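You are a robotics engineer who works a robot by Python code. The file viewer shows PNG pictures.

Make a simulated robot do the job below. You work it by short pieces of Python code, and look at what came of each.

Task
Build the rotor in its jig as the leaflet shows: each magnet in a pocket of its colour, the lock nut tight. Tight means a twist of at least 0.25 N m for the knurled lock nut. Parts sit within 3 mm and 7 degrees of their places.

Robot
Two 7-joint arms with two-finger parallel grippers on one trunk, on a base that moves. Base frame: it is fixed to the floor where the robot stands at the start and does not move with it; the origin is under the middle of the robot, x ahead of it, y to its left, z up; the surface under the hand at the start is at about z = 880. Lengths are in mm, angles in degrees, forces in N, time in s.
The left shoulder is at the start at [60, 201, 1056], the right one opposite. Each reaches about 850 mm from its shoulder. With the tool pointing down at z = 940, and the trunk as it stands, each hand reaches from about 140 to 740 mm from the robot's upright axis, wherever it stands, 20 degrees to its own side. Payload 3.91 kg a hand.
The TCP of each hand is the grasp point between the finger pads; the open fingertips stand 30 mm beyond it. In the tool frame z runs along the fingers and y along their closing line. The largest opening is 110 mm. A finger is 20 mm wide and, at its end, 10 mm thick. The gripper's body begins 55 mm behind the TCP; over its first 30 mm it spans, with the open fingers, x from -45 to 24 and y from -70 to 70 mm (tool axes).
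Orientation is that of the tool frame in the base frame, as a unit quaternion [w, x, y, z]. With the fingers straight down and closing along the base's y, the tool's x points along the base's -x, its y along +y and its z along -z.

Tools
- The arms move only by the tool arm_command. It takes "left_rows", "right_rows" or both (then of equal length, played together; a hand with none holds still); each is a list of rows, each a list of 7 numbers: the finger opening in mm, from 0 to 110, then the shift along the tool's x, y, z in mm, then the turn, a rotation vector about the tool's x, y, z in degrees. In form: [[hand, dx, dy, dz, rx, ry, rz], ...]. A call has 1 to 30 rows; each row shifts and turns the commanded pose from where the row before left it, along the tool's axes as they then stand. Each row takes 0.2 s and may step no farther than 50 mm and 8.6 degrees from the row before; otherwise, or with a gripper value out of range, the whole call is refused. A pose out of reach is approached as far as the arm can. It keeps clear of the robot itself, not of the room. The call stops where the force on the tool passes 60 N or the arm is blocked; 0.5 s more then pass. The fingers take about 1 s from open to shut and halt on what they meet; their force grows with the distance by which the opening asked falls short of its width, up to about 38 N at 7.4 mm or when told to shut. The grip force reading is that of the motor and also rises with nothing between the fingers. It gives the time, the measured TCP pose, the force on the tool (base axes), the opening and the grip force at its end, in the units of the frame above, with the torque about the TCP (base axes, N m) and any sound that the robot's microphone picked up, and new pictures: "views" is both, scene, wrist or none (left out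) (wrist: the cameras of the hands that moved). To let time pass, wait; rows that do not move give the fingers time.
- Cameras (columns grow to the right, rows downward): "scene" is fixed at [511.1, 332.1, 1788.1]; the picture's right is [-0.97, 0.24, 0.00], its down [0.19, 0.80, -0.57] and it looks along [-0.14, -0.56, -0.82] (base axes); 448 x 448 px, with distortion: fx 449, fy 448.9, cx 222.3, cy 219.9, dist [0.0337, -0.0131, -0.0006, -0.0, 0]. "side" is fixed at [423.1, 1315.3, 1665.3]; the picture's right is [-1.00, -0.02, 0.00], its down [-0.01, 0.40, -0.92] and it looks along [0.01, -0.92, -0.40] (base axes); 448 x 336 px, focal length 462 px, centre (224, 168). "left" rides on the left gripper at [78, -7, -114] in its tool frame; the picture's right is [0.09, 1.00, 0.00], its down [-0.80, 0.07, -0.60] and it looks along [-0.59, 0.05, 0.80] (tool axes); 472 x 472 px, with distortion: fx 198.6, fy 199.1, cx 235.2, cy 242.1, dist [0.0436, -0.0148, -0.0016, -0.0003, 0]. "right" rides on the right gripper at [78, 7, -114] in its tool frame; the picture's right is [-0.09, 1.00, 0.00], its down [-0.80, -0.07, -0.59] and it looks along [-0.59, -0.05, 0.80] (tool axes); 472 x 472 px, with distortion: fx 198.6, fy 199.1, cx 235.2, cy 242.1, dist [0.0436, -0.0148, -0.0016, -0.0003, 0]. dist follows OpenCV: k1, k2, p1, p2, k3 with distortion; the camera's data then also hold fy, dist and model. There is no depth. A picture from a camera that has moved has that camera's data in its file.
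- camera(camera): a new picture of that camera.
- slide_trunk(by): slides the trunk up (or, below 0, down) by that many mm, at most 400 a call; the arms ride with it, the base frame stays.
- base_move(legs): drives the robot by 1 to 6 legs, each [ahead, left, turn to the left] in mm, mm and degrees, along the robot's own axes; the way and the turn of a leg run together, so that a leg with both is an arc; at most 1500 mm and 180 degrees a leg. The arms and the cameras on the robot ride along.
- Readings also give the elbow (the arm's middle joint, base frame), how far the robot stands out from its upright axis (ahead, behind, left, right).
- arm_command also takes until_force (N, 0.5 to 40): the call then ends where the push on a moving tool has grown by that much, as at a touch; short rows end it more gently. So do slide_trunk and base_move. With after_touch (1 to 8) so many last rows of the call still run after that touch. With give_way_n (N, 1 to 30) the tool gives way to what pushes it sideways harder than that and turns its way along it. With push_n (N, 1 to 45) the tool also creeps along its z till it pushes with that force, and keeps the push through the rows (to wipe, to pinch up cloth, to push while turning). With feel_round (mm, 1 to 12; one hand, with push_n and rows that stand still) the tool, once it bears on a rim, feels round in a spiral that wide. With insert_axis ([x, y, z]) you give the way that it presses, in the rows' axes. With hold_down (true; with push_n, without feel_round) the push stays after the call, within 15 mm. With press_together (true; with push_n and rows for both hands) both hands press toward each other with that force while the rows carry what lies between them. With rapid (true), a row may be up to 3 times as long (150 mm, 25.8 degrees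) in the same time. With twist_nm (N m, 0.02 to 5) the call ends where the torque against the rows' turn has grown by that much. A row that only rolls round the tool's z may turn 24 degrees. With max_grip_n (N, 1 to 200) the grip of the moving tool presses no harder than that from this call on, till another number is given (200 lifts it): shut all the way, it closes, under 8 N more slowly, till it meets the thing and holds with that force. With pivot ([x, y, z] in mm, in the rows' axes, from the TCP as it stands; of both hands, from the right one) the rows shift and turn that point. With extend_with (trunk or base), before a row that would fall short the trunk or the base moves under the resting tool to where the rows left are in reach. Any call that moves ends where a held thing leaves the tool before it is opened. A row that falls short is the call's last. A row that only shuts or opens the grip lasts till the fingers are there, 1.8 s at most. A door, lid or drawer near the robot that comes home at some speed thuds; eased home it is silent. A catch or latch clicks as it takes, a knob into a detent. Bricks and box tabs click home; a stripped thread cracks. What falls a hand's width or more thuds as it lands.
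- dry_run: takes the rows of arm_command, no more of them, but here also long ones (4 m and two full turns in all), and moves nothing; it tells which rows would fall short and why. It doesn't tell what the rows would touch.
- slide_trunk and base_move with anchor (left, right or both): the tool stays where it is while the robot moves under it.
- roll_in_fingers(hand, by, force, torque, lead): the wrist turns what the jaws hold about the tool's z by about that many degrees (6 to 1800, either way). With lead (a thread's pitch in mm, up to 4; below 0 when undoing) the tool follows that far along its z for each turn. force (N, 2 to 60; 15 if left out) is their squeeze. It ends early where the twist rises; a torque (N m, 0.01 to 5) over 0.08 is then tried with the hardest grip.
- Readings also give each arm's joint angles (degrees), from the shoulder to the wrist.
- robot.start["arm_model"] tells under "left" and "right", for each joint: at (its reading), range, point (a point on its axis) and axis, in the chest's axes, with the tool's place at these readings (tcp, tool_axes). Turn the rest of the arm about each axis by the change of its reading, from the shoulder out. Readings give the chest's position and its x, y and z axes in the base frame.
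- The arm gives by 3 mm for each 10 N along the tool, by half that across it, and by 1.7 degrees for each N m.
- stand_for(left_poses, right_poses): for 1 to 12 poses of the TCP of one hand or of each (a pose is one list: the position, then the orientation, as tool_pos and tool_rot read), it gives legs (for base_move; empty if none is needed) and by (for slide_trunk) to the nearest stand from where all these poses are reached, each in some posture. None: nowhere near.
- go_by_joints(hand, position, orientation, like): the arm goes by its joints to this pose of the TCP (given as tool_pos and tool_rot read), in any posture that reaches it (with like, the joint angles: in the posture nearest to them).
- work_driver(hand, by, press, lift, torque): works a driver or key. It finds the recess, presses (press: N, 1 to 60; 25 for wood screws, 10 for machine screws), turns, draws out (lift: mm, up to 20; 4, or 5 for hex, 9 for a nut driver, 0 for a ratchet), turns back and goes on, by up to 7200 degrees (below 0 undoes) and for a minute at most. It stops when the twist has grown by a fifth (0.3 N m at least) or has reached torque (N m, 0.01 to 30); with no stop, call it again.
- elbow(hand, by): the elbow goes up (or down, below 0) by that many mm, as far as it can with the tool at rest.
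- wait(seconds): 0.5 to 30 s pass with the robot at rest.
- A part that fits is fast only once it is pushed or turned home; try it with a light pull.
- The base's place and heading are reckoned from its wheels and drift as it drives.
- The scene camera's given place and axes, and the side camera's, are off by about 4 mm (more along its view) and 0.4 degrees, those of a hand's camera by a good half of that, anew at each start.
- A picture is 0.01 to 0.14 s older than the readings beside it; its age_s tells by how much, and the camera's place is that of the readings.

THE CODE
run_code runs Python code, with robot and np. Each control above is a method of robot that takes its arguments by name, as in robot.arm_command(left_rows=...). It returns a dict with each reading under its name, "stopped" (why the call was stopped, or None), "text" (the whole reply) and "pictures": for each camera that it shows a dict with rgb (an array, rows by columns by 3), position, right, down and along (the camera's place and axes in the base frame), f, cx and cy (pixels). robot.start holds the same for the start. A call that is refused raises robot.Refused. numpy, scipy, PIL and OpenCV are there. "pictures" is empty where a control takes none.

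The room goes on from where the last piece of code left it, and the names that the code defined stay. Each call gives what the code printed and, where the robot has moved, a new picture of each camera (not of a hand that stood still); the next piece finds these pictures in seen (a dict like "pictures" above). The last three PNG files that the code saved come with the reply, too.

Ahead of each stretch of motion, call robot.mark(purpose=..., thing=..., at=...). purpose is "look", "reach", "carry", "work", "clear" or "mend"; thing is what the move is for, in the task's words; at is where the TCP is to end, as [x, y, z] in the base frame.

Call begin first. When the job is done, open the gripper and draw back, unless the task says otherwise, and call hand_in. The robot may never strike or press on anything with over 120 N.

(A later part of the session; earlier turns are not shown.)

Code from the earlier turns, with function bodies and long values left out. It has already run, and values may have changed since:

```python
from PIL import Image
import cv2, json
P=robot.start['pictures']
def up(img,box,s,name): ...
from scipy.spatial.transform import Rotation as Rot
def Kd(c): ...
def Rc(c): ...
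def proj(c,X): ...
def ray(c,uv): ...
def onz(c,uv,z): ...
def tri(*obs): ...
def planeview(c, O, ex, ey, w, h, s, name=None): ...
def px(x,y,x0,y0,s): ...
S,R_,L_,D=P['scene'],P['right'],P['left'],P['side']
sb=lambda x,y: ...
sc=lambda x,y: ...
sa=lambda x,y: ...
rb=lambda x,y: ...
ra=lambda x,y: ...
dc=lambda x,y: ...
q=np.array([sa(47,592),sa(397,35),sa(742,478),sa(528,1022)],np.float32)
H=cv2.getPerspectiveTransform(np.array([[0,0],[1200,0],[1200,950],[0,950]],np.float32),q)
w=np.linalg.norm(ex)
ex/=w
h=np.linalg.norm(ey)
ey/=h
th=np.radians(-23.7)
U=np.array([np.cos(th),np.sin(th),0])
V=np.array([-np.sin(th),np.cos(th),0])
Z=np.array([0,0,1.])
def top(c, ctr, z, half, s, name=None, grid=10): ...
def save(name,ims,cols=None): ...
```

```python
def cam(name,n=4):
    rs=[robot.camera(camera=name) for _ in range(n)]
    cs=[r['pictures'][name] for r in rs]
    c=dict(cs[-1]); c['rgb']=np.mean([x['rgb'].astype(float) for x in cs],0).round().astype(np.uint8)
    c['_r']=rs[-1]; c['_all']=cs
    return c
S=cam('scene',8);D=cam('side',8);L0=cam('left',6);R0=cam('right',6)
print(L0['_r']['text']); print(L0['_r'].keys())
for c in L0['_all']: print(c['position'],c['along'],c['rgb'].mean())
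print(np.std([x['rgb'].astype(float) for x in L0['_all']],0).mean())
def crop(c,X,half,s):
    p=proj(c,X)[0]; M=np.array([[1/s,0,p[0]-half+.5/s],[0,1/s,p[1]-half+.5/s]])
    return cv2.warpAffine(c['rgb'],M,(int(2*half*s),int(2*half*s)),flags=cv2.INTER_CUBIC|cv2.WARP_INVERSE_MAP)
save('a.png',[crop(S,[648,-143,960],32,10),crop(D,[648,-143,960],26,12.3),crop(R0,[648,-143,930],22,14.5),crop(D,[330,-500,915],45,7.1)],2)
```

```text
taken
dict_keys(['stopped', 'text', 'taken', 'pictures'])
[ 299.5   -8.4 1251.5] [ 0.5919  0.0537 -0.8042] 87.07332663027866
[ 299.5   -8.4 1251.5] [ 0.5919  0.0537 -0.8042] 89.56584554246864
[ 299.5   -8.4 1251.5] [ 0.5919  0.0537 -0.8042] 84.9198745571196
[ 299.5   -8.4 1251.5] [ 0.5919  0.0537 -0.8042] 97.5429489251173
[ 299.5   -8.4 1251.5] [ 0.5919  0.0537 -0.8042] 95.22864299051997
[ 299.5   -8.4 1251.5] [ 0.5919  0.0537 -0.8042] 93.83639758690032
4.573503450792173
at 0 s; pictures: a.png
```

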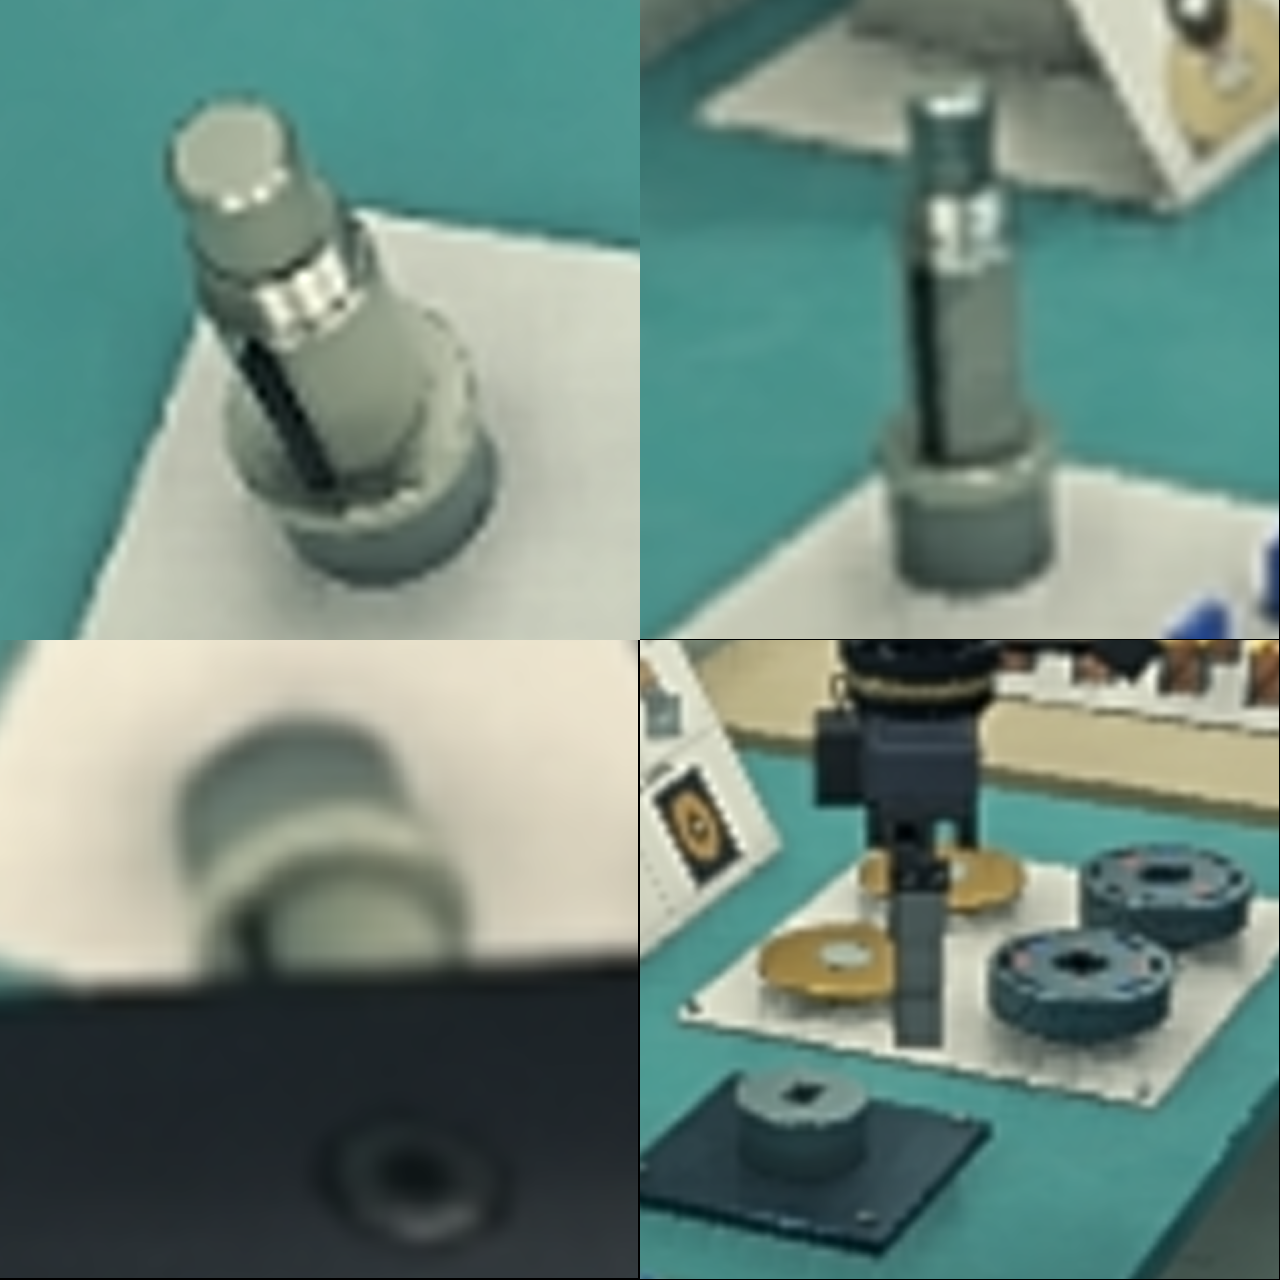

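```python
from scipy.spatial.transform import Slerp
ST=dict(robot.start); LOG=[]
def q2R(q): return Rot.from_quat([q[1],q[2],q[3],q[0]])
def R2q(R): q=R.as_quat(); return [q[3],q[0],q[1],q[2]]
Rdown=Rot.from_matrix(np.diag([-1.,1,-1]))
def ori(psi,beta=0): return Rot.from_euler('z',psi,degrees=True)*Rdown*Rot.from_euler('y',beta,degrees=True)
def pose(h): return np.array(ST[h+'_tool_pos'],float),q2R(ST[h+'_tool_rot'])
def yawtilt(R):
    M=R.as_matrix(); psi=np.degrees(np.arctan2(M[1,1],M[0,1]))-90; psi=(psi+180)%360-180
    e=(ori(psi).inv()*R).as_rotvec(degrees=True); return round(psi,2),e.round(2)
GR={'left':110.,'right':110.}
def dense(p0,R0,wps,rad):
    Ps=[np.array(p0,float)]+[np.array(w[0],float) for w in wps]; Rs=[R0]+[w[1] for w in wps]
    n=len(Ps)-1; sl=Slerp(np.arange(n+1),Rot.concatenate(Rs))
    L=[max(np.linalg.norm(Ps[i+1]-Ps[i]),1e-6) for i in range(n)]
    rad=[rad]*(n-1) if np.isscalar(rad) else rad
    pts=[];ts=[];a=0
    for i in range(n):
        b=min(rad[i]/L[i],.5) if i<n-1 else 0
        for s in np.linspace(a,1-b,40): pts.append(Ps[i]+(Ps[i+1]-Ps[i])*s); ts.append(i+s)
        if i<n-1:
            a=min(rad[i]/L[i+1],.5); A=pts[-1]; B=Ps[i+1]; C=B+(Ps[i+2]-B)*a; t0=ts[-1]; t2=i+1+a
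            for s in np.linspace(0,1,20)[1:-1]:
                pts.append((1-s)**2*A+2*s*(1-s)*B+s*s*C); ts.append((1-s)**2*t0+2*s*(1-s)*(i+1)+s*s*t2)
    ts=np.clip(ts,0,n); pts=np.array(pts); rr=sl(ts)
    d=np.maximum(np.linalg.norm(np.diff(pts,axis=0),axis=1)/48,np.degrees((rr[:-1].inv()*rr[1:]).magnitude())/8.2)+1e-9
    return pts,ts,sl,np.r_[0,np.cumsum(d)]
def prof(N,k=2):
    v=np.minimum(np.minimum(np.arange(1,N+1),np.arange(N,0,-1))/(k+1.),1); return np.r_[0,np.cumsum(v)]/v.sum(),v.max()/v.sum()
def needN(cost,speed):
    N=1
    while prof(N)[1]*cost>speed: N+=1
    return N
def mkrows(h,wps,N=None,rad=30,g=None,speed=1.,start=None):
    p0,R0=start or pose(h); pts,ts,sl,cs=dense(p0,R0,wps,rad)
    N=N or needN(cs[-1],speed); s=prof(N)[0]*cs[-1]
    Pn=np.c_[[np.interp(s,cs,pts[:,k]) for k in range(3)]].T; Rn=sl(np.clip(np.interp(s,cs,ts),0,len(wps)))
    rows=[]
    for i in range(N):
        gg=GR[h] if g is None else (g(i/N) if callable(g) else g)
        rows.append([float(gg)]+list(map(float,Rn[i].inv().apply(Pn[i+1]-Pn[i])))+list(map(float,(Rn[i].inv()*Rn[i+1]).as_rotvec(degrees=True))))
    return rows
def show(r,hs):
    for h in hs:
        print(h,'pos',r[h+'_tool_pos'],'ori',yawtilt(q2R(r[h+'_tool_rot'])),'F',r[h+'_wrist_force'],'T',r[h+'_wrist_torque'],'w',r[h+'_width'],r[h+'_gripper_force'])
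    ex=[l for l in r['text'].split('\n') if not any(l.startswith(k) for k in('left_','right_','trunk','robot x','stands','chest','t:'))]
    print('  t',r.get('t'),'stopped',r['stopped'],ex)
def do(quiet=False,**kw):
    r=robot.arm_command(**kw); ST.update(r); LOG.append(r)
    hs=[h for h in('left','right') if kw.get(h+'_rows')]
    for h in hs: GR[h]=kw[h+'_rows'][-1][0]
    if not quiet: show(r,hs)
    return r
def go(left=None,right=None,gl=None,gr=None,rad=30,speed=1.,dry=False,N=None,**kw):
    W={h:w for h,w in(('left',left),('right',right)) if w}; G={'left':gl,'right':gr}
    rd=lambda h: rad[h] if isinstance(rad,dict) else rad
    N=N or max(len(mkrows(h,W[h],rad=rd(h),speed=speed)) for h in W)
    a={h+'_rows':mkrows(h,W[h],N,rd(h),G[h]) for h in W}
    if dry: print(N,robot.dry_run(**a)['text']); return
    return do(**a,**kw)
def dryposes(h,wps):
    p,R=pose(h); rows=[]
    for q,Q in wps:
        rows.append([GR[h]]+list(map(float,R.inv().apply(np.array(q)-p)))+list(map(float,(R.inv()*Q).as_rotvec(degrees=True)))); p,R=np.array(q,float),Q
    r=robot.dry_run(**{h+'_rows':rows}); print(h,r['text']); return r
print(ori(-113.7,35).as_matrix().round(2))
r=dryposes('left',[([648,-143,1100],ori(-40)),([648,-143,1030],ori(-40)),([648,-143,1090],ori(-40)),([425,-288,1090],ori(-14)),([425,-288,1035],ori(-14))]); print(r.keys())
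dryposes('right',[([401,-529,1030],ori(-113.7,35)),([396,-540,926],ori(-113.7,35)),([401,-529,1080],ori(-113.7,35)),([420,-299,1080],ori(-113.7,35)),([420,-299,950],ori(-113.7,35)),([420,-299,1080],ori(-113.7,35)),([263,-480,1080],ori(-93,35)),([263,-480,935],ori(-93,35)),([200,-625,935],ori(-93,35)),([338,-676,935],ori(-93,35))]);
```

```text
[[ 0.33  0.92  0.23]
 [ 0.75 -0.4   0.53]
 [ 0.57  0.   -0.82]]
left left hand would fall short: row 1, 2, 3, 4, 5 (row 1: joint 4 at its end (1 is at the shoulder); short by 86.0 mm and 11.0 degrees; no clear posture reaches the last pose from here; it does with the base 0.0 mm ahead and -100.0 to the left; it does with the tool turned by [-15.0, 4.0, 0.0] degrees about the base axes; with extend_with the robot looks for a place from which the rows are in reach)
dict_keys(['stopped', 'text', 'left hand would fall short', 'pictures'])
right right hand would fall short: row 10 (row 10: joint 6 at its end (1 is at the shoulder); short by 21.0 mm and 0.0 degrees; no clear posture reaches the last pose from here; it does with the base 0.0 mm ahead and -100.0 to the left; it does with the tool turned by [-1.0, -25.0, -17.0] degrees about the base axes; with extend_with the robot looks for a place from which the rows are in reach)
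at 0 s; pictures: scene, side
```

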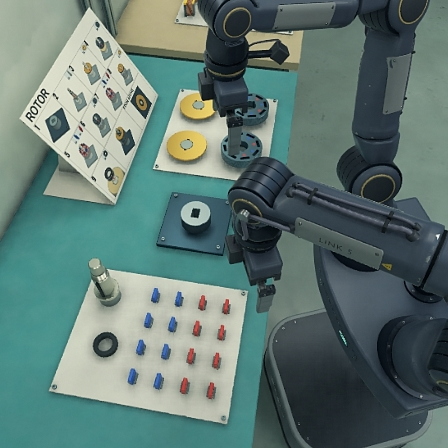

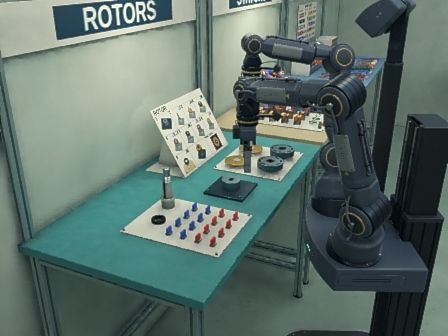

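```python
up(S['rgb'],(230,170,448,448),4,'a.png'); up(D['rgb'],(170,120,448,336),4,'b.png')
def UV(X): X=np.atleast_2d(X); return np.c_[X@U,X@V,X[:,2]].round(1)
def XY(u,v,z): return u*U+v*V+z*Z
print(UV(onz(S,[[297,72],[249,447]],888)))
save('c.png',[top(L0,[0,0],250,600,.6,grid=100),top(R0,[0,0],250,600,.6,grid=100),top(S,[0,0],250,600,.6,grid=100),top(S,[0,0],888,600,.6,grid=100)],2)
f=lambda X,R:list(map(float,X))+list(map(float,R2q(R)))
print(robot.stand_for(left_poses=[f([648,-143,1100],ori(-40)),f([667,-35,915],ori(-24)),f([425,-288,1100],ori(-24))],right_poses=[f([338,-676,935],ori(-80)),f([420,-299,1080],ori(-113.7,35))])['text'])
```

```text
[[ 311.5 -712.3  888. ]
 [ 310.1  372.2  888. ]]
legs: [[225.0, -150.0, 0.0], [0.0, 0.0, -15.0]]
by: -100.0
at 0 s; pictures: scene, side, a.png, b.png, c.png
```

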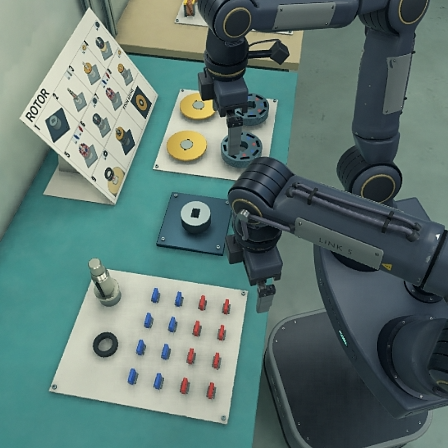

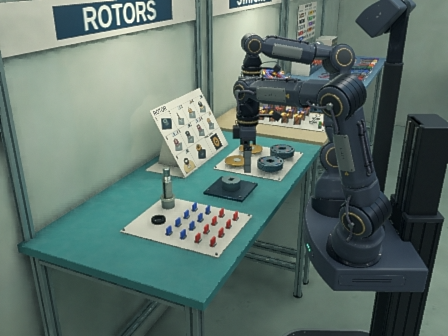

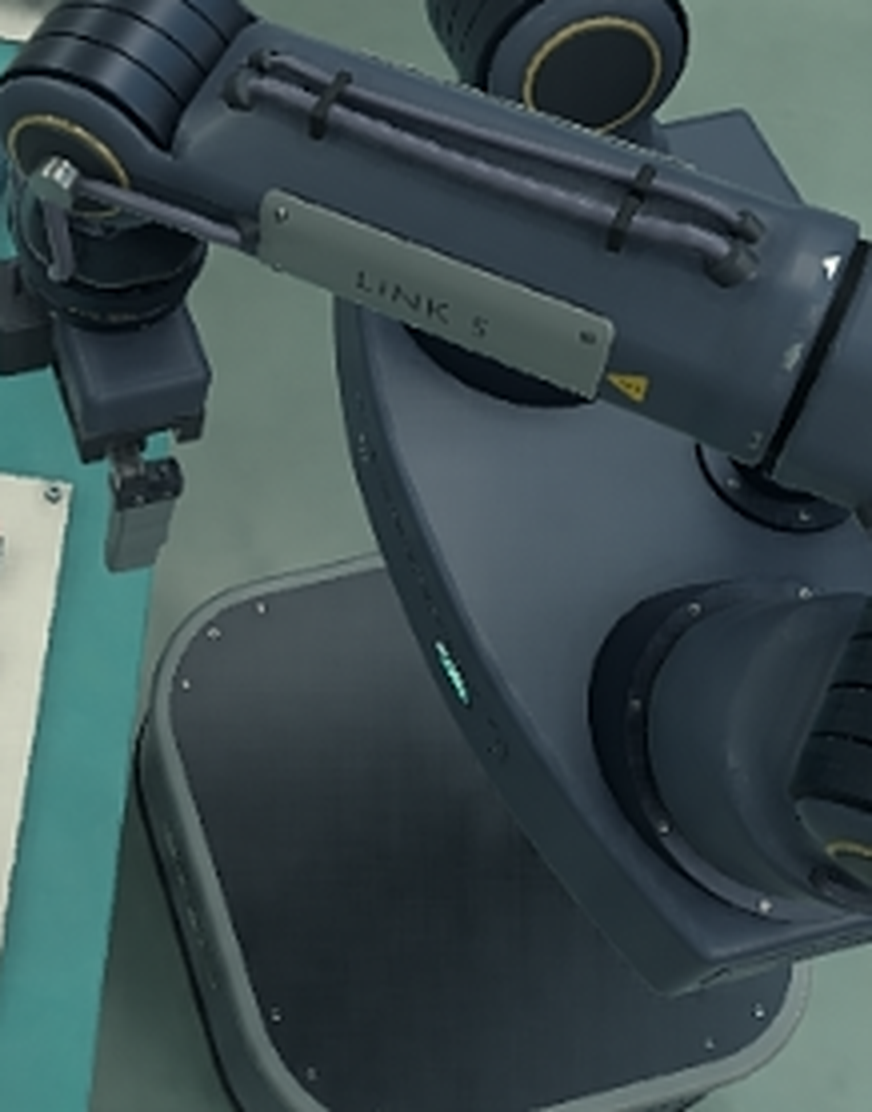

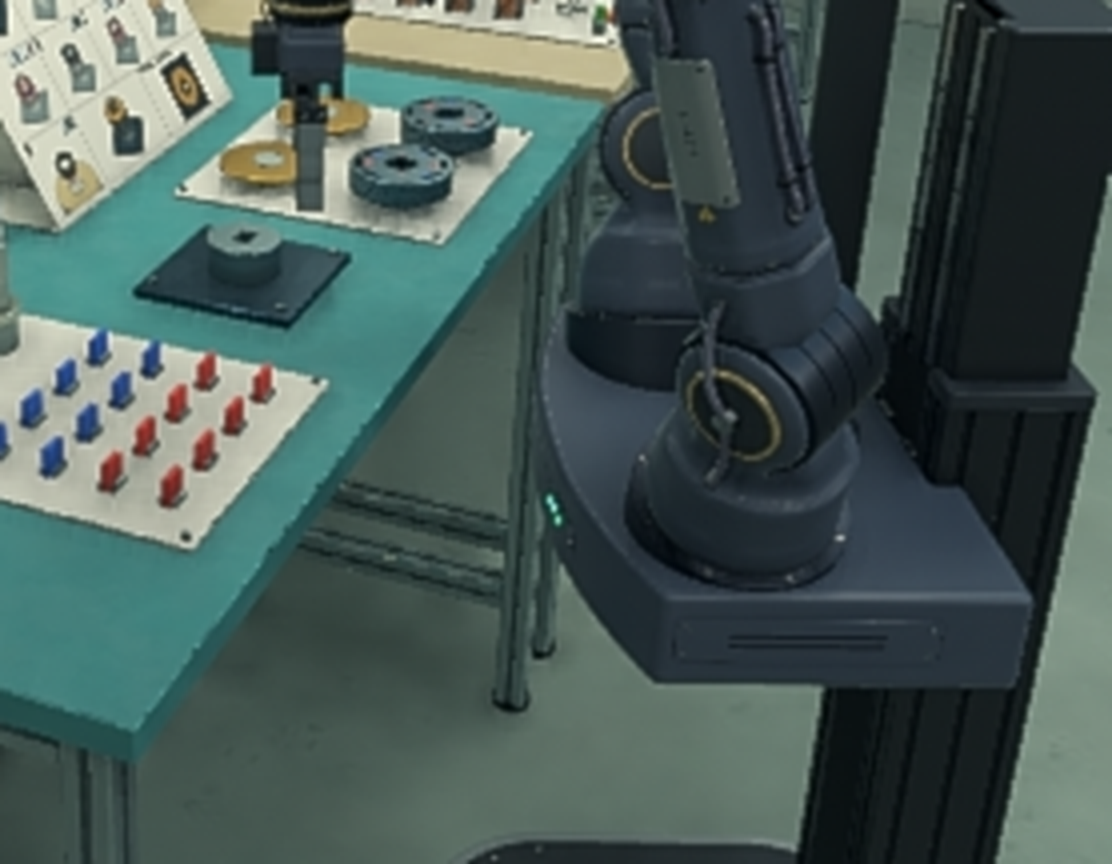

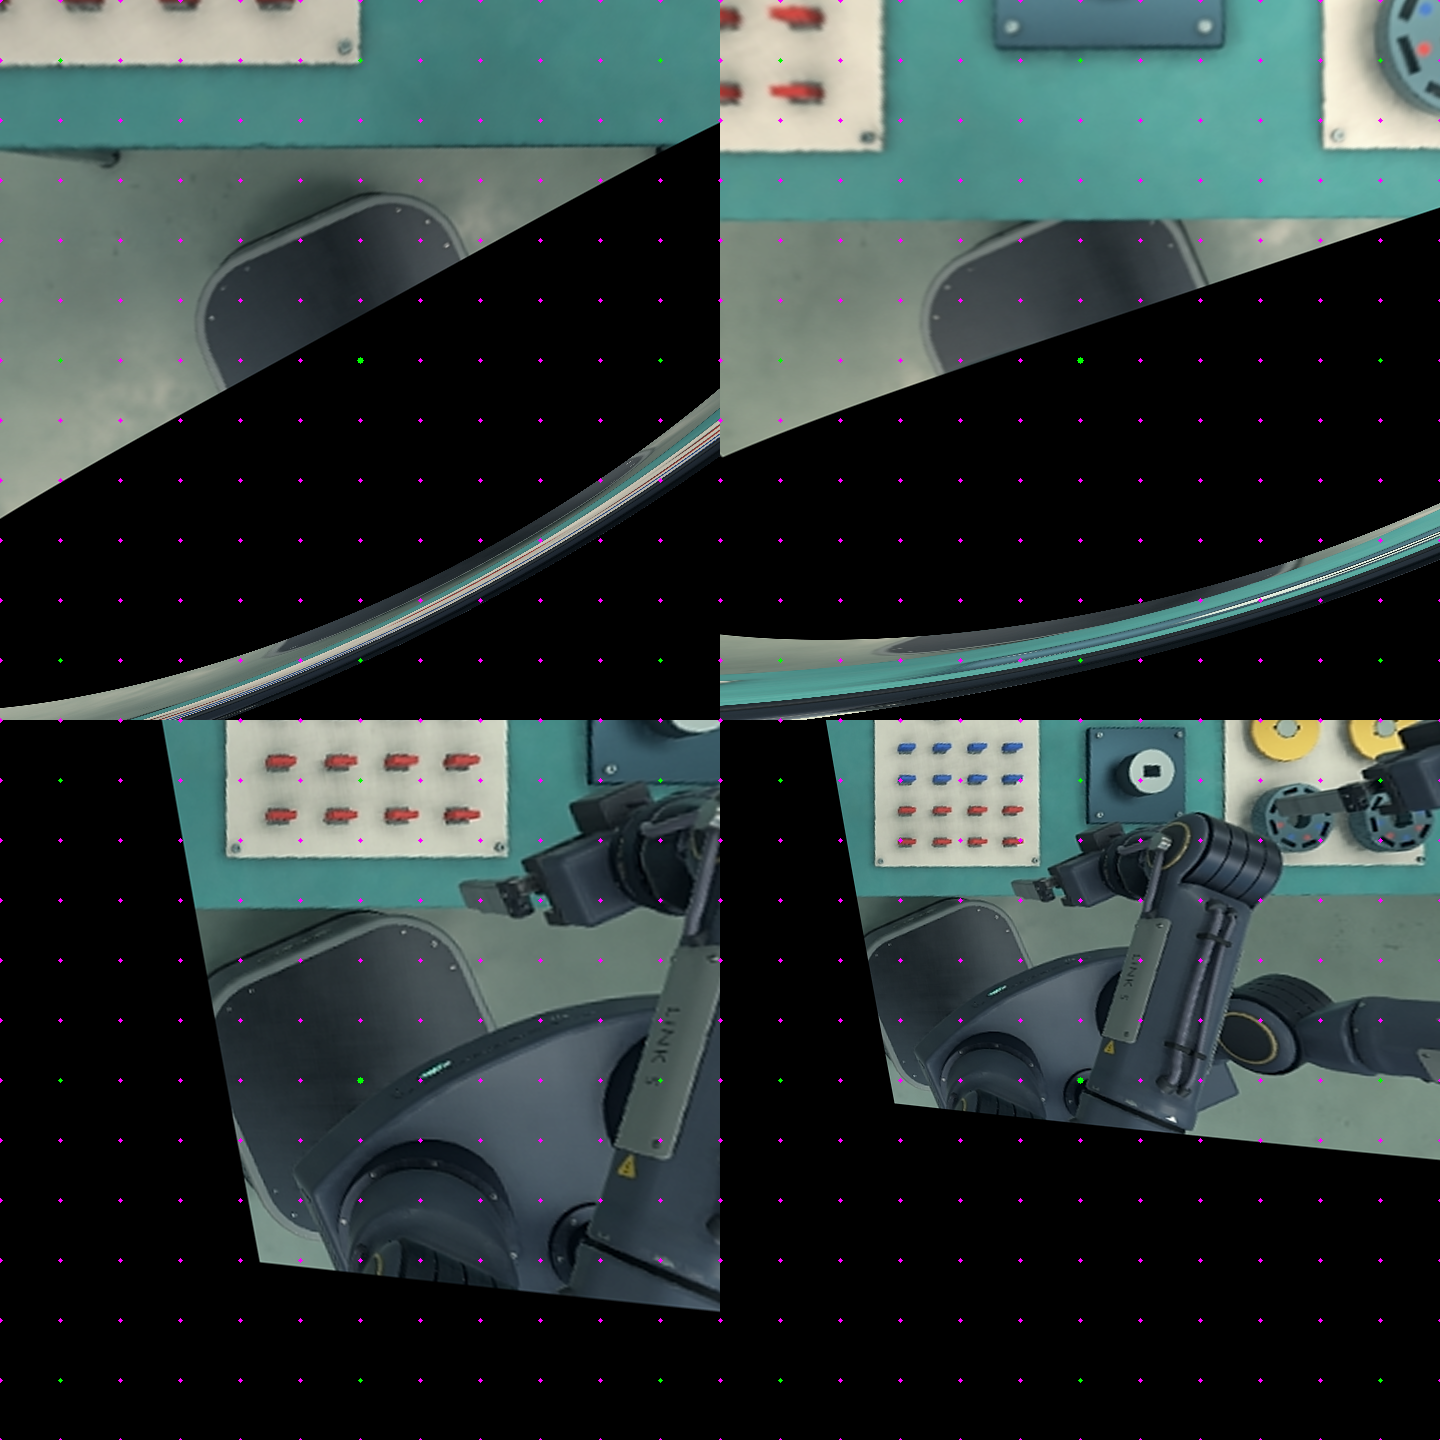

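```python
robot.mark(purpose='reach',thing='shaft',at=[350,-242,1137])
r=robot.base_move(legs=[[23,-87,-23.8]]); ST.update(r); print(r['text'])
S1=cam('scene');D1=cam('side');L1=cam('left');R1=cam('right')
```

```text
t: 1.9
left_tool_pos: [350.1, -243.2, 1136.2]
left_tool_rot: [-0.001, 0.206, 0.979, 0.001]
left_wrist_force: [-0.1, -0.7, -0.1]
left_wrist_torque: [0.0, 0.0, 0.0]
left_width: 110.1
left_gripper_force: 0.1
left_joint angles: [-43.3, 23.7, -1.4, 87.0, -14.3, 83.3, 45.5]
left_elbow: [238.1, 45.3, 1380.4]
right_tool_pos: [227.8, -477.6, 1227.1]
right_tool_rot: [0.0, 0.206, 0.979, 0.0]
right_wrist_force: [1.0, -0.1, 0.1]
right_wrist_torque: [0.0, -0.03, -0.03]
right_width: 110.0
right_gripper_force: 0.0
right_joint angles: [8.4, -0.8, 21.3, 83.9, -19.6, 100.8, 9.9]
right_elbow: [-71.2, -404.8, 1373.7]
trunk travel left (down, up): [-500.0, 90.0]
robot x, y, heading: [4.3, -92.9, -23.9]
stands out: [431.0, 287.0, 298.0, 385.0]
chest position: [6.0, -91.8, 1054.8]
chest axes: [[0.9155, -0.4022, -0.0013], [0.4022, 0.9155, 0.0008], [0.0008, -0.0013, 1.0]]
at 2 s; pictures: scene, right, left, side
```

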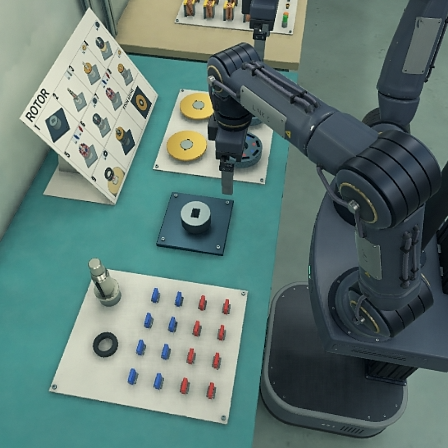

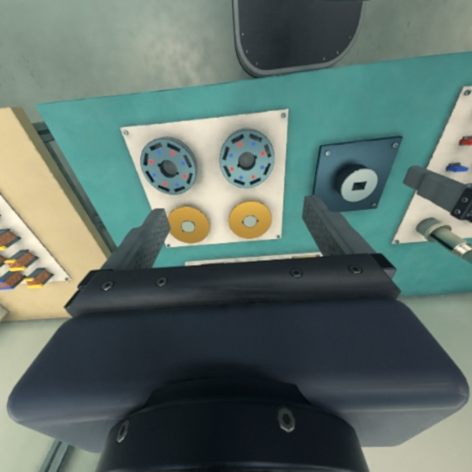

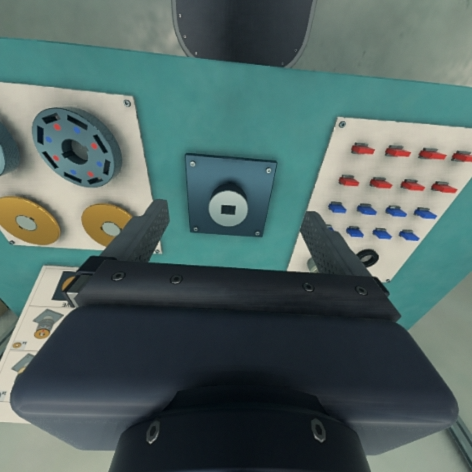

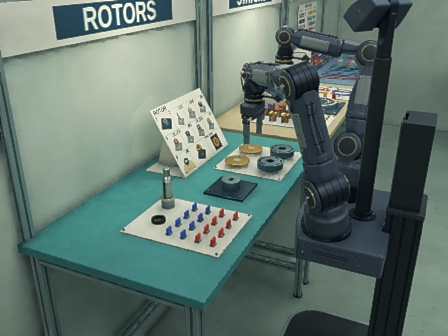

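```python
def camtool(c,h,st):
    p=np.array(st[h+'_tool_pos']); R=q2R(st[h+'_tool_rot'])
    return R.inv().apply(c['position']-p).round(2), (R.inv().as_matrix()@Rc(c).T).T.round(4)
for c,h,st in((L0,'left',robot.start),(L1,'left',ST),(R0,'right',robot.start),(R1,'right',ST)): print(*camtool(c,h,st))
VIEWS={}
def addview(n,c,kind,ep=1):
    c['kind']=kind;c['ep']=ep;c['name']=n;VIEWS[n]=c;return c
for n,c,k,e in(('S0',S,'scene',1),('S1',S1,'scene',1),('D1',D1,'side',1),('L0',L0,'left',0),('R0',R0,'right',0),('L1',L1,'left',1),('R1',R1,'right',1)): addview(n,c,k,e)
LM={'j1':j1,'j2':j2,'j3':j3,'j4':j4}
for n,uv in dict(a1=sb(84,481),a2=sb(212,103),a3=sb(673,153),b1=sc(72,735),b2=sc(917,890),b3=sc(1016,266)).items(): LM[n]=onz(S,uv,891)[0]
LM['a4']=LM['a1']+LM['a3']-LM['a2']; LM['b4']=LM['b1']+LM['b3']-LM['b2']
for n in LM: print(n,UV(LM[n]))
def safetop(c,X,half,s):
    d=(X-c['position']); d/=np.linalg.norm(d)
    if d@Rc(c)[2]<.5: return np.zeros((int(2*half*s),)*2+(3,),np.uint8)
    return top(c,X,X[2],half,s,grid=0)
save('a.png',[safetop(c,LM[n],14,4) for c in VIEWS.values() for n in LM],12)
```

```text
[  78.62   -7.26 -114.64] [[ 0.0906  0.9959 -0.0011]
 [-0.7998  0.072  -0.5959]
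 [-0.5934  0.0549  0.803 ]]
[  78.22   -7.16 -113.93] [[ 0.0887  0.9961  0.0019]
 [-0.8009  0.0725 -0.5944]
 [-0.5922  0.0512  0.8042]]
[  77.19    8.07 -114.04] [[-0.088   0.9961  0.0026]
 [-0.8017 -0.0693 -0.5936]
 [-0.5912 -0.0543  0.8047]]
[  78.29    7.81 -113.9 ] [[-0.0904  0.9959 -0.0016]
 [-0.8009 -0.0737 -0.5943]
 [-0.592  -0.0525  0.8042]]
j1 [[ 572.3 -157.8  898. ]]
j2 [[ 440.9 -157.4  899.7]]
j3 [[571.2 -26.1 899.2]]
j4 [[440.1 -26.5 898.7]]
a1 [[ 647.4 -250.4  891. ]]
a2 [[ 649.1 -560.9  891. ]]
a3 [[ 367.9 -564.6  891. ]]
b1 [[694.6 333.8 891. ]]
b2 [[364.7 332.7 891. ]]
b3 [[366.1  75.7 891. ]]
a4 [[ 366.2 -254.1  891. ]]
b4 [[696.   76.8 891. ]]
at 2 s; pictures: a.png
```

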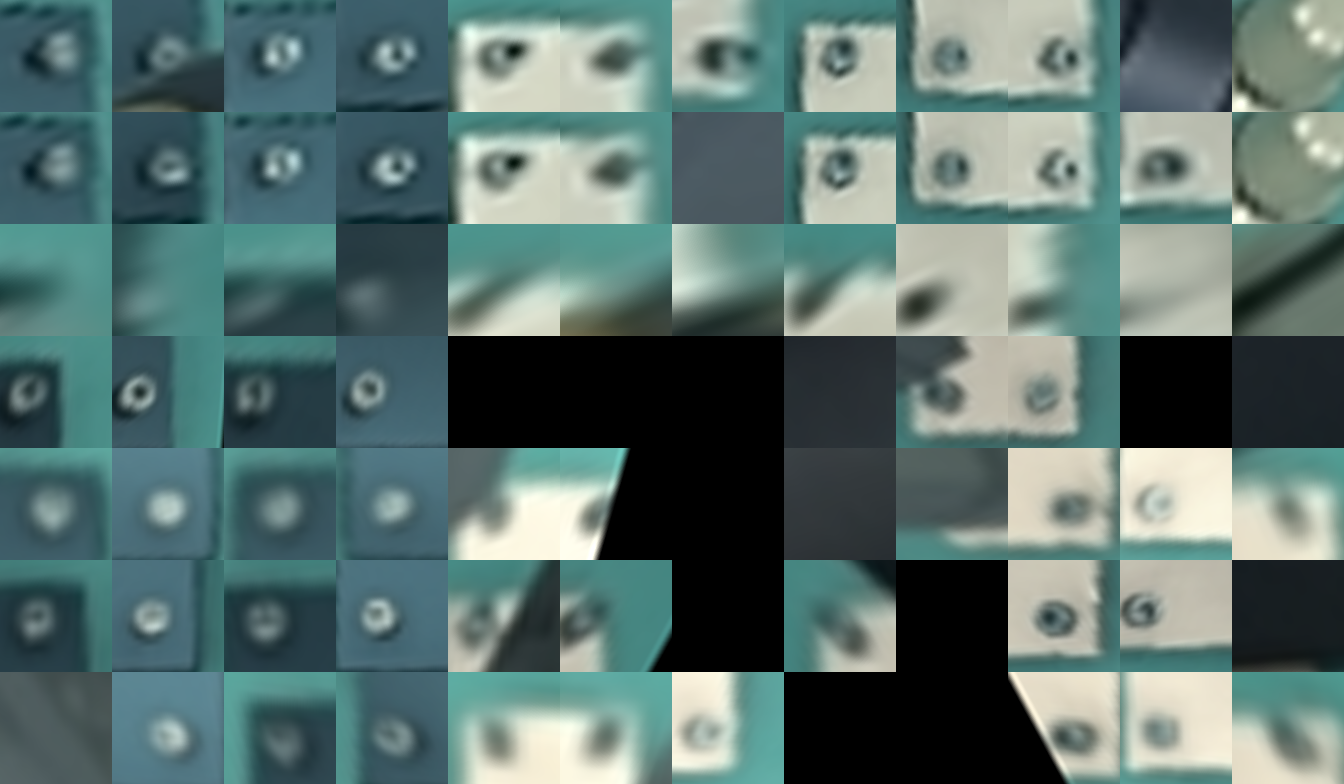

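```python
PS=-23.7
def tcp_for(X,R,c): return np.array(X,float)-R.apply([0,0,c])
Rp=ori(PS-90,35)
wl=[([647,-144,1095],ori(-50))]; wr=[(tcp_for([401,-529,1010],Rp,22),Rp)]
go(left=wl,right=wr,gl=60,dry=True)
dryposes('left',wl+[([648,-143,1030],ori(-50)),([648,-143,1090],ori(-50)),([425,-288,1090],ori(PS)),([425,-288,1035],ori(PS)),([667,-35,915],ori(PS))])
dryposes('right',wr+[([396,-540,926],ori(-113.7,35)),([401,-529,1090],ori(-113.7,35)),([420,-299,1090],ori(-113.7,35)),([420,-299,950],ori(-113.7,35)),([420,-299,1080],ori(-113.7,35)),([263,-480,1080],ori(-93,35)),([263,-480,935],ori(-93,35)),([200,-625,935],ori(-93,35)),([338,-676,935],ori(-80,0))]);
```

```text
14 every row is in reach
left every row is in reach
right every row is in reach
at 2 s; pictures: scene, side
```

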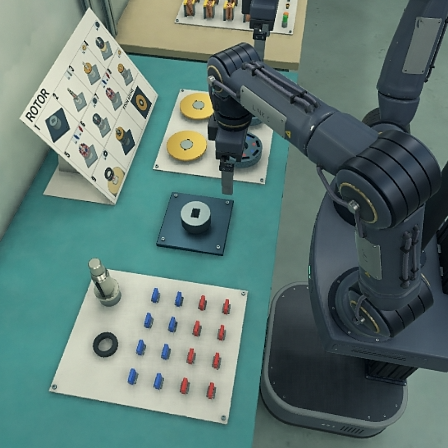

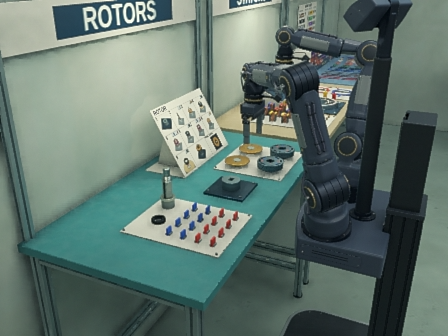

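```python
robot.mark(purpose='reach',thing='shaft (left hand) and end plate (right hand)',at=[647,-144,1095])
r=go(left=wl,right=wr,gl=60)
print(r['left_joint angles'],r['right_joint angles'],r['chest position'])
L2=addview('L2',cam('left'),'left');R2=addview('R2',cam('right'),'right')
print(camtool(L2,'left',ST),camtool(R2,'right',ST))
up(L2['rgb'],(60,40,410,290),3.5,'a.png');up(R2['rgb'],(0,0,472,320),3,'b.png')
```

```text
left pos [645.2, -142.0, 1094.5] ori (np.float64(-49.9), array([0.05, 0.1 , 0.  ])) F [0.2, -0.5, -0.2] T [-0.02, 0.0, 0.02] w 60.0 0.0
right pos [392.2, -539.5, 1029.8] ori (np.float64(-113.6), array([7.000e-02, 3.497e+01, 2.000e-02])) F [-0.2, 0.0, 0.4] T [0.02, -0.03, 0.02] w 110.0 0.1
  t 5.9 stopped None ["left joints allow a turn about the tool's z of: [160.0, -210.0]", "right joints allow a turn about the tool's z of: [110.0, -290.0]"]
[-9.3, 44.9, -3.3, 46.3, -17.5, 91.3, -19.4] [17.2, 33.8, 6.5, 72.7, 11.2, 76.9, 75.4] [8.7, -91.7, 1056.0]
(array([  76.65,   -7.51, -115.25]), array([[ 8.580e-02,  9.963e-01,  8.000e-04],
       [-8.006e-01,  6.940e-02, -5.951e-01],
       [-5.930e-01,  5.040e-02,  8.036e-01]])) (array([  78.85,    7.66, -112.66]), array([[-0.0887,  0.9961, -0.0025],
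       [-0.7999, -0.0728, -0.5957],
       [-0.5936, -0.0508,  0.8032]]))
at 6 s; pictures: scene, right, left, side, a.png, b.png
```

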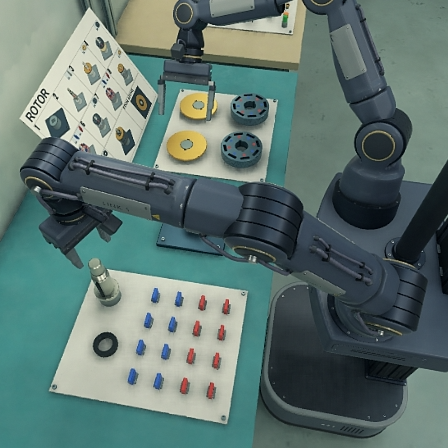

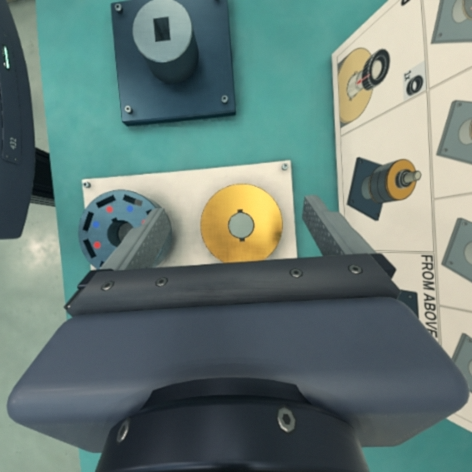

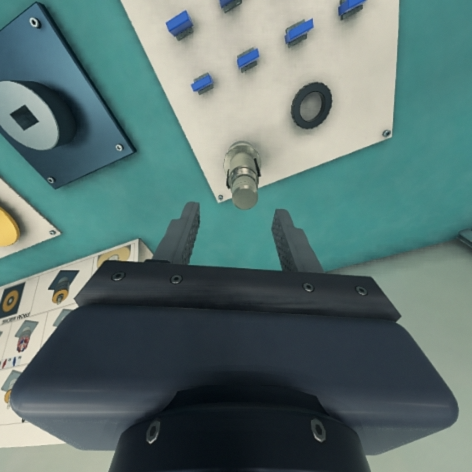

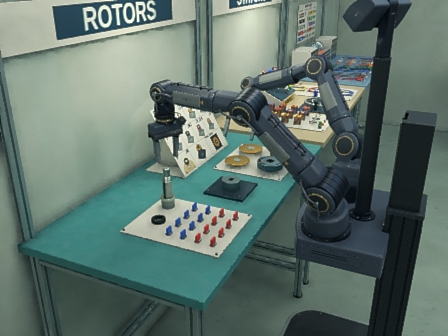

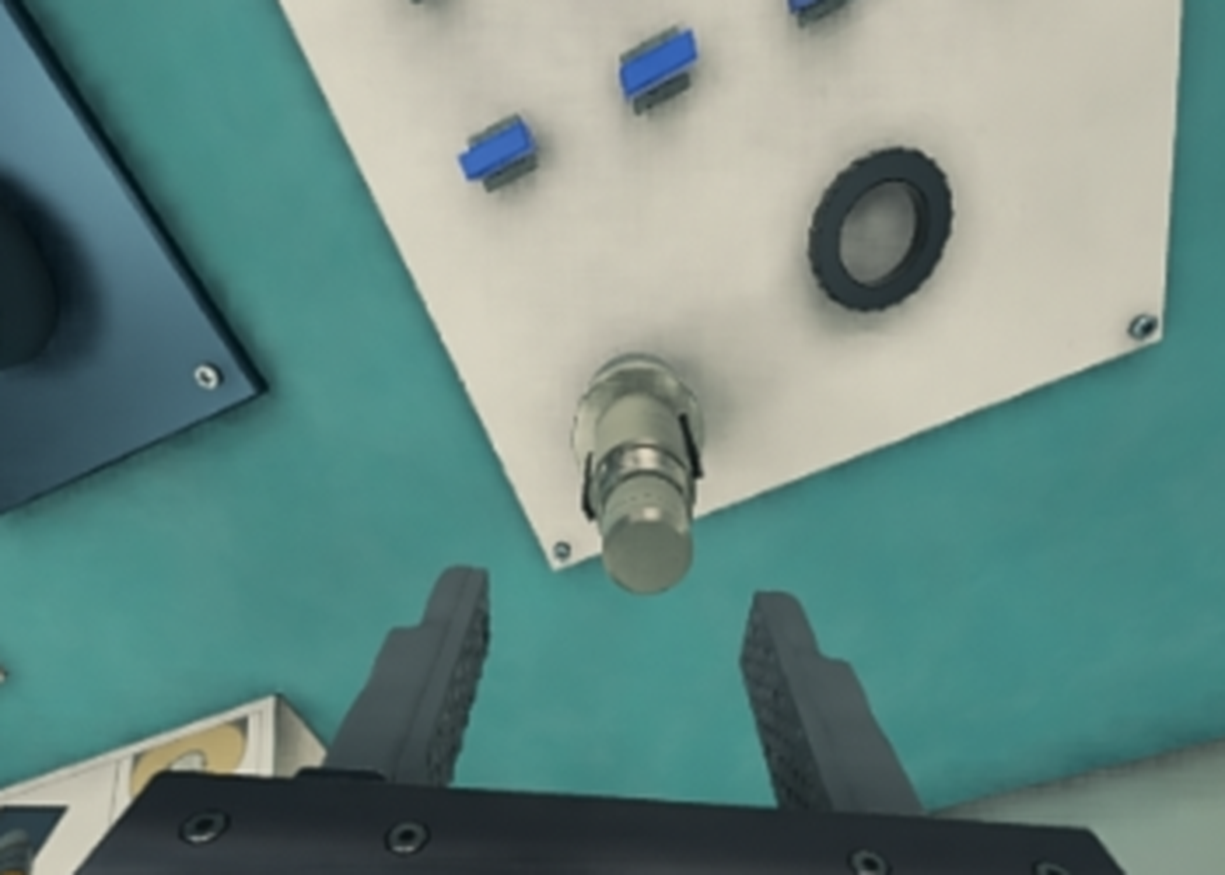

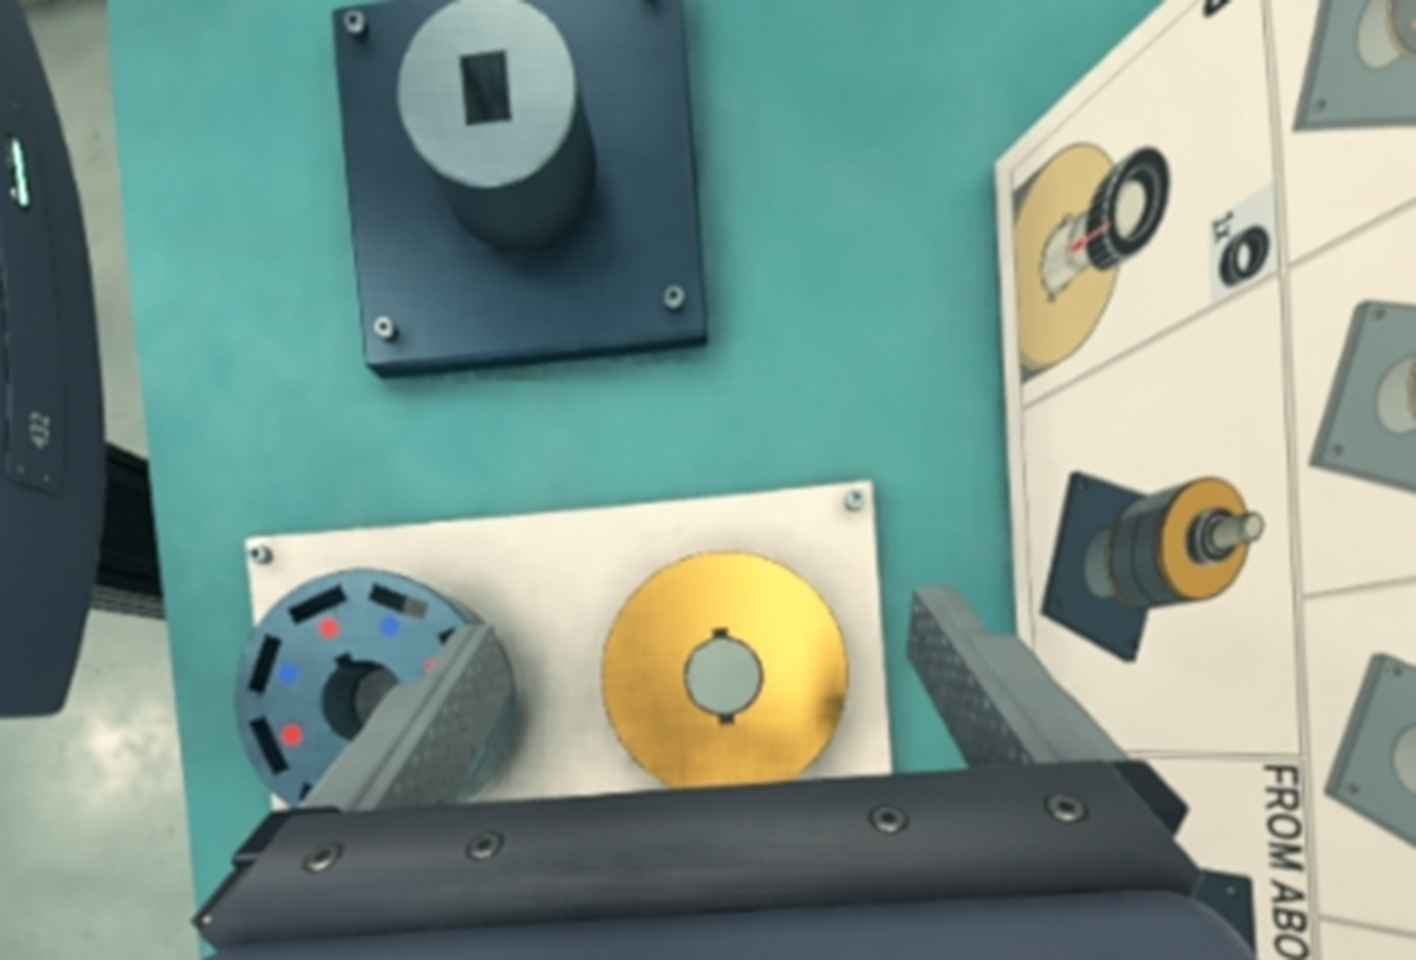

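```python
from scipy.ndimage import map_coordinates, gaussian_filter1d
def mount(h):
    s=-1 if h=='left' else 1; Rz=Rot.from_euler('z',s*5.1,degrees=True).as_matrix(); a=np.radians(36.5)
    M=np.array([[0,1,0],[-np.cos(a),0,-np.sin(a)],[-np.sin(a),0,np.cos(a)]])@Rz.T
    return Rz@np.array([78.2,0,-114.]),M
def toolfrom(c):
    t,M=mount(c['kind']); R=Rc(c).T@M; return c['position']-R@t,Rot.from_matrix(R)
for c in (L0,L1,L2,R0,R1,R2): p,R=toolfrom(c); print(c['name'],p.round(1),yawtilt(R))
PAR=dict(ju=505.5,jv=-92.,ja=0.,jz=925.,jr=35.5,jsl=12.7,jsw=8.7,jh=75.,jbz=897.,tz=887.,
 au=507.,av=-407.,aa=0.,ahu=147.,ahv=162.,az=889.,bu=530.,bv=204.5,ba=0.,bhu=171.,bhv=135.,
 p1u=580.,p1v=-323.,p2u=581.,p2v=-483.,pz=910.,pr=53.7,pt=5.,pb=17.,
 c1u=431.,c1v=-325.,c1a=21.,c2u=431.,c2v=-485.,c2a=0.,cz=927.,cr=53.7,ct=24.,kr=44.,kl=12.,kw=3.3,cb=17.,dr=32.,dd=4.2)
for k in('scene','side','left','right'):
    for i in range(6): PAR[f'{k}{i}']=0.
for i in range(3): PAR[f'ep{i}']=0.
def corr(c,Q=None,own=True):
    Q=Q or PAR; k=c['kind']; d=[Q[f'{k}{i}'] for i in range(6)]; R=Rc(c); p=np.array(c['position'],float)
    p=p+R.T@np.array(d[:3]); R=Rot.from_rotvec(d[3:],degrees=True).as_matrix().T@R
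    if own and c.get('name','')+'_0' in Q:
        e=[Q[f"{c['name']}_{i}"] for i in range(6)]; p=p+np.array(e[:3]); R=R@Rot.from_rotvec(e[3:],degrees=True).as_matrix().T
    if c.get('ep',1)==0:
        E=Rot.from_euler('z',Q['ep2'],degrees=True).as_matrix(); p=E@p+[Q['ep0'],Q['ep1'],0]; R=R@E.T
    o=dict(c); o.update(position=p,right=R[0],down=R[1],along=R[2]); return o
def frm(a): a=np.radians(a); return np.cos(a)*U+np.sin(a)*V,-np.sin(a)*U+np.cos(a)*V
def circ(u,v,z,r,n=60):
    t=np.linspace(0,2*np.pi,n,endpoint=False); N=np.cos(t)[:,None]*U+np.sin(t)[:,None]*V
    return XY(u,v,z)+r*N,N
def rect(C,a,hu,hv,nu,nv,f=.85):
    e1,e2=frm(a); X=[];N=[]
    for s in(1,-1):
        for t in np.linspace(-f,f,nv) if nv>1 else [0]*nv: X.append(C+s*hu*e1+t*hv*e2);N.append(s*e1)
        for t in np.linspace(-f,f,nu) if nu>1 else [0]*nu: X.append(C+s*hv*e2+t*hu*e1);N.append(s*e2)
    return np.array(X),np.array(N)
def cat(l): return np.vstack([a for a,b in l]),np.vstack([b for a,b in l])
def pockets(u,v,z,a,Q): return cat([rect(XY(u,v,z)+Q['kr']*frm(a+45*i)[0],a+45*i,Q['kw'],Q['kl'],1,4,.65) for i in range(8)])
def dots(u,v,z,a,Q): return cat([circ(u+Q['dr']*np.cos(np.radians(a+45*i)),v+Q['dr']*np.sin(np.radians(a+45*i)),z,Q['dd'],8) for i in range(8)])
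lum=lambda c:c.mean(-1)
teal=lambda c:(c[:,1]>1.35*c[:,0])&(c[:,1]>.97*c[:,2])&(lum(c)>60)
white=lambda c:(lum(c)>115)&(c.max(1)<1.3*c.min(1))
brass=lambda c:(c[:,0]>1.45*c[:,2])&(c[:,1]>1.25*c[:,2])
dotc=lambda c:(c[:,0]>1.2*c[:,1])|(c[:,2]>1.2*c[:,1])
FE={
 'boss':(lambda Q:circ(Q['ju'],Q['jv'],Q['jz'],Q['jr']),'all',lambda i,o:(lum(i)>1.3*lum(o))&(lum(i)>95)),
 'slot':(lambda Q:rect(XY(Q['ju'],Q['jv'],Q['jz']),Q['ja'],Q['jsw'],Q['jsl'],3,5,.6),'all',lambda i,o:(lum(o)>1.4*lum(i))&(lum(o)>95)),
 'jtop':(lambda Q:rect(XY(Q['ju'],Q['jv'],Q['jbz']),Q['ja'],Q['jh'],Q['jh'],12,12),'far',lambda i,o:teal(o)&(i[:,2]>1.05*i[:,1])),
 'trayA':(lambda Q:rect(XY(Q['au'],Q['av'],Q['az']),Q['aa'],Q['ahu'],Q['ahv'],25,25,.9),'all',lambda i,o:teal(o)&white(i)),
 'trayB':(lambda Q:rect(XY(Q['bu'],Q['bv'],Q['az']),Q['ba'],Q['bhu'],Q['bhv'],25,25,.9),'all',lambda i,o:teal(o)&white(i)),
}
for k in('p1','p2'):
    FE[k+'t']=(lambda Q,k=k:circ(Q[k+'u'],Q[k+'v'],Q['pz'],Q['pr']),'far',lambda i,o:brass(i)&white(o))
    FE[k+'b']=(lambda Q,k=k:circ(Q[k+'u'],Q[k+'v'],Q['pz']-Q['pt'],Q['pr']),'near',lambda i,o:brass(i)&white(o))
for k in('c1','c2'):
    FE[k+'t']=(lambda Q,k=k:circ(Q[k+'u'],Q[k+'v'],Q['cz'],Q['cr']),'far',lambda i,o:(i[:,2]>1.2*i[:,0])&white(o))
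    FE[k+'b']=(lambda Q,k=k:circ(Q[k+'u'],Q[k+'v'],Q['cz']-Q['ct'],Q['cr']),'near',lambda i,o:(i[:,2]>1.2*i[:,0])&(lum(o)>90)&(o.max(1)<1.3*o.min(1)))
    FE[k+'k']=(lambda Q,k=k:pockets(Q[k+'u'],Q[k+'v'],Q['cz'],Q[k+'a'],Q),'hand',lambda i,o:(lum(o)>1.5*lum(i))&(o[:,2]>1.15*o[:,0]))
    FE[k+'d']=(lambda Q,k=k:dots(Q[k+'u'],Q[k+'v'],Q['cz'],Q[k+'a'],Q),'hand',lambda i,o:dotc(i)&(o[:,2]>1.1*o[:,0]))
S2=addview('S2',cam('scene'),'scene')
save('a.png',[top(corr(c),XY(431,-485,0),927,65,5) for c in(R1,S2)]+[top(corr(c),XY(431,-325,0),927,65,5) for c in(R1,L1)],2)
```

```text
L0 [ 377.3   -1.3 1137.5] (np.float64(-0.02), array([-0.07,  0.04, -0.  ]))
L1 [ 349.6 -243.5 1136.1] (np.float64(-23.78), array([0.02, 0.16, 0.  ]))
L2 [ 645.4 -143.6 1095.8] (np.float64(-50.08), array([0.1 , 0.08, 0.  ]))
R0 [ 359.1 -264.  1226.6] (np.float64(-0.06), array([ 0.02, -0.02, -0.  ]))
R1 [ 227.7 -476.6 1226.9] (np.float64(-23.85), array([-0.09,  0.03, -0.  ]))
R2 [ 393.7 -538.6 1029.2] (np.float64(-113.67), array([-4.000e-02,  3.489e+01, -1.000e-02]))
at 6 s; pictures: a.png
```

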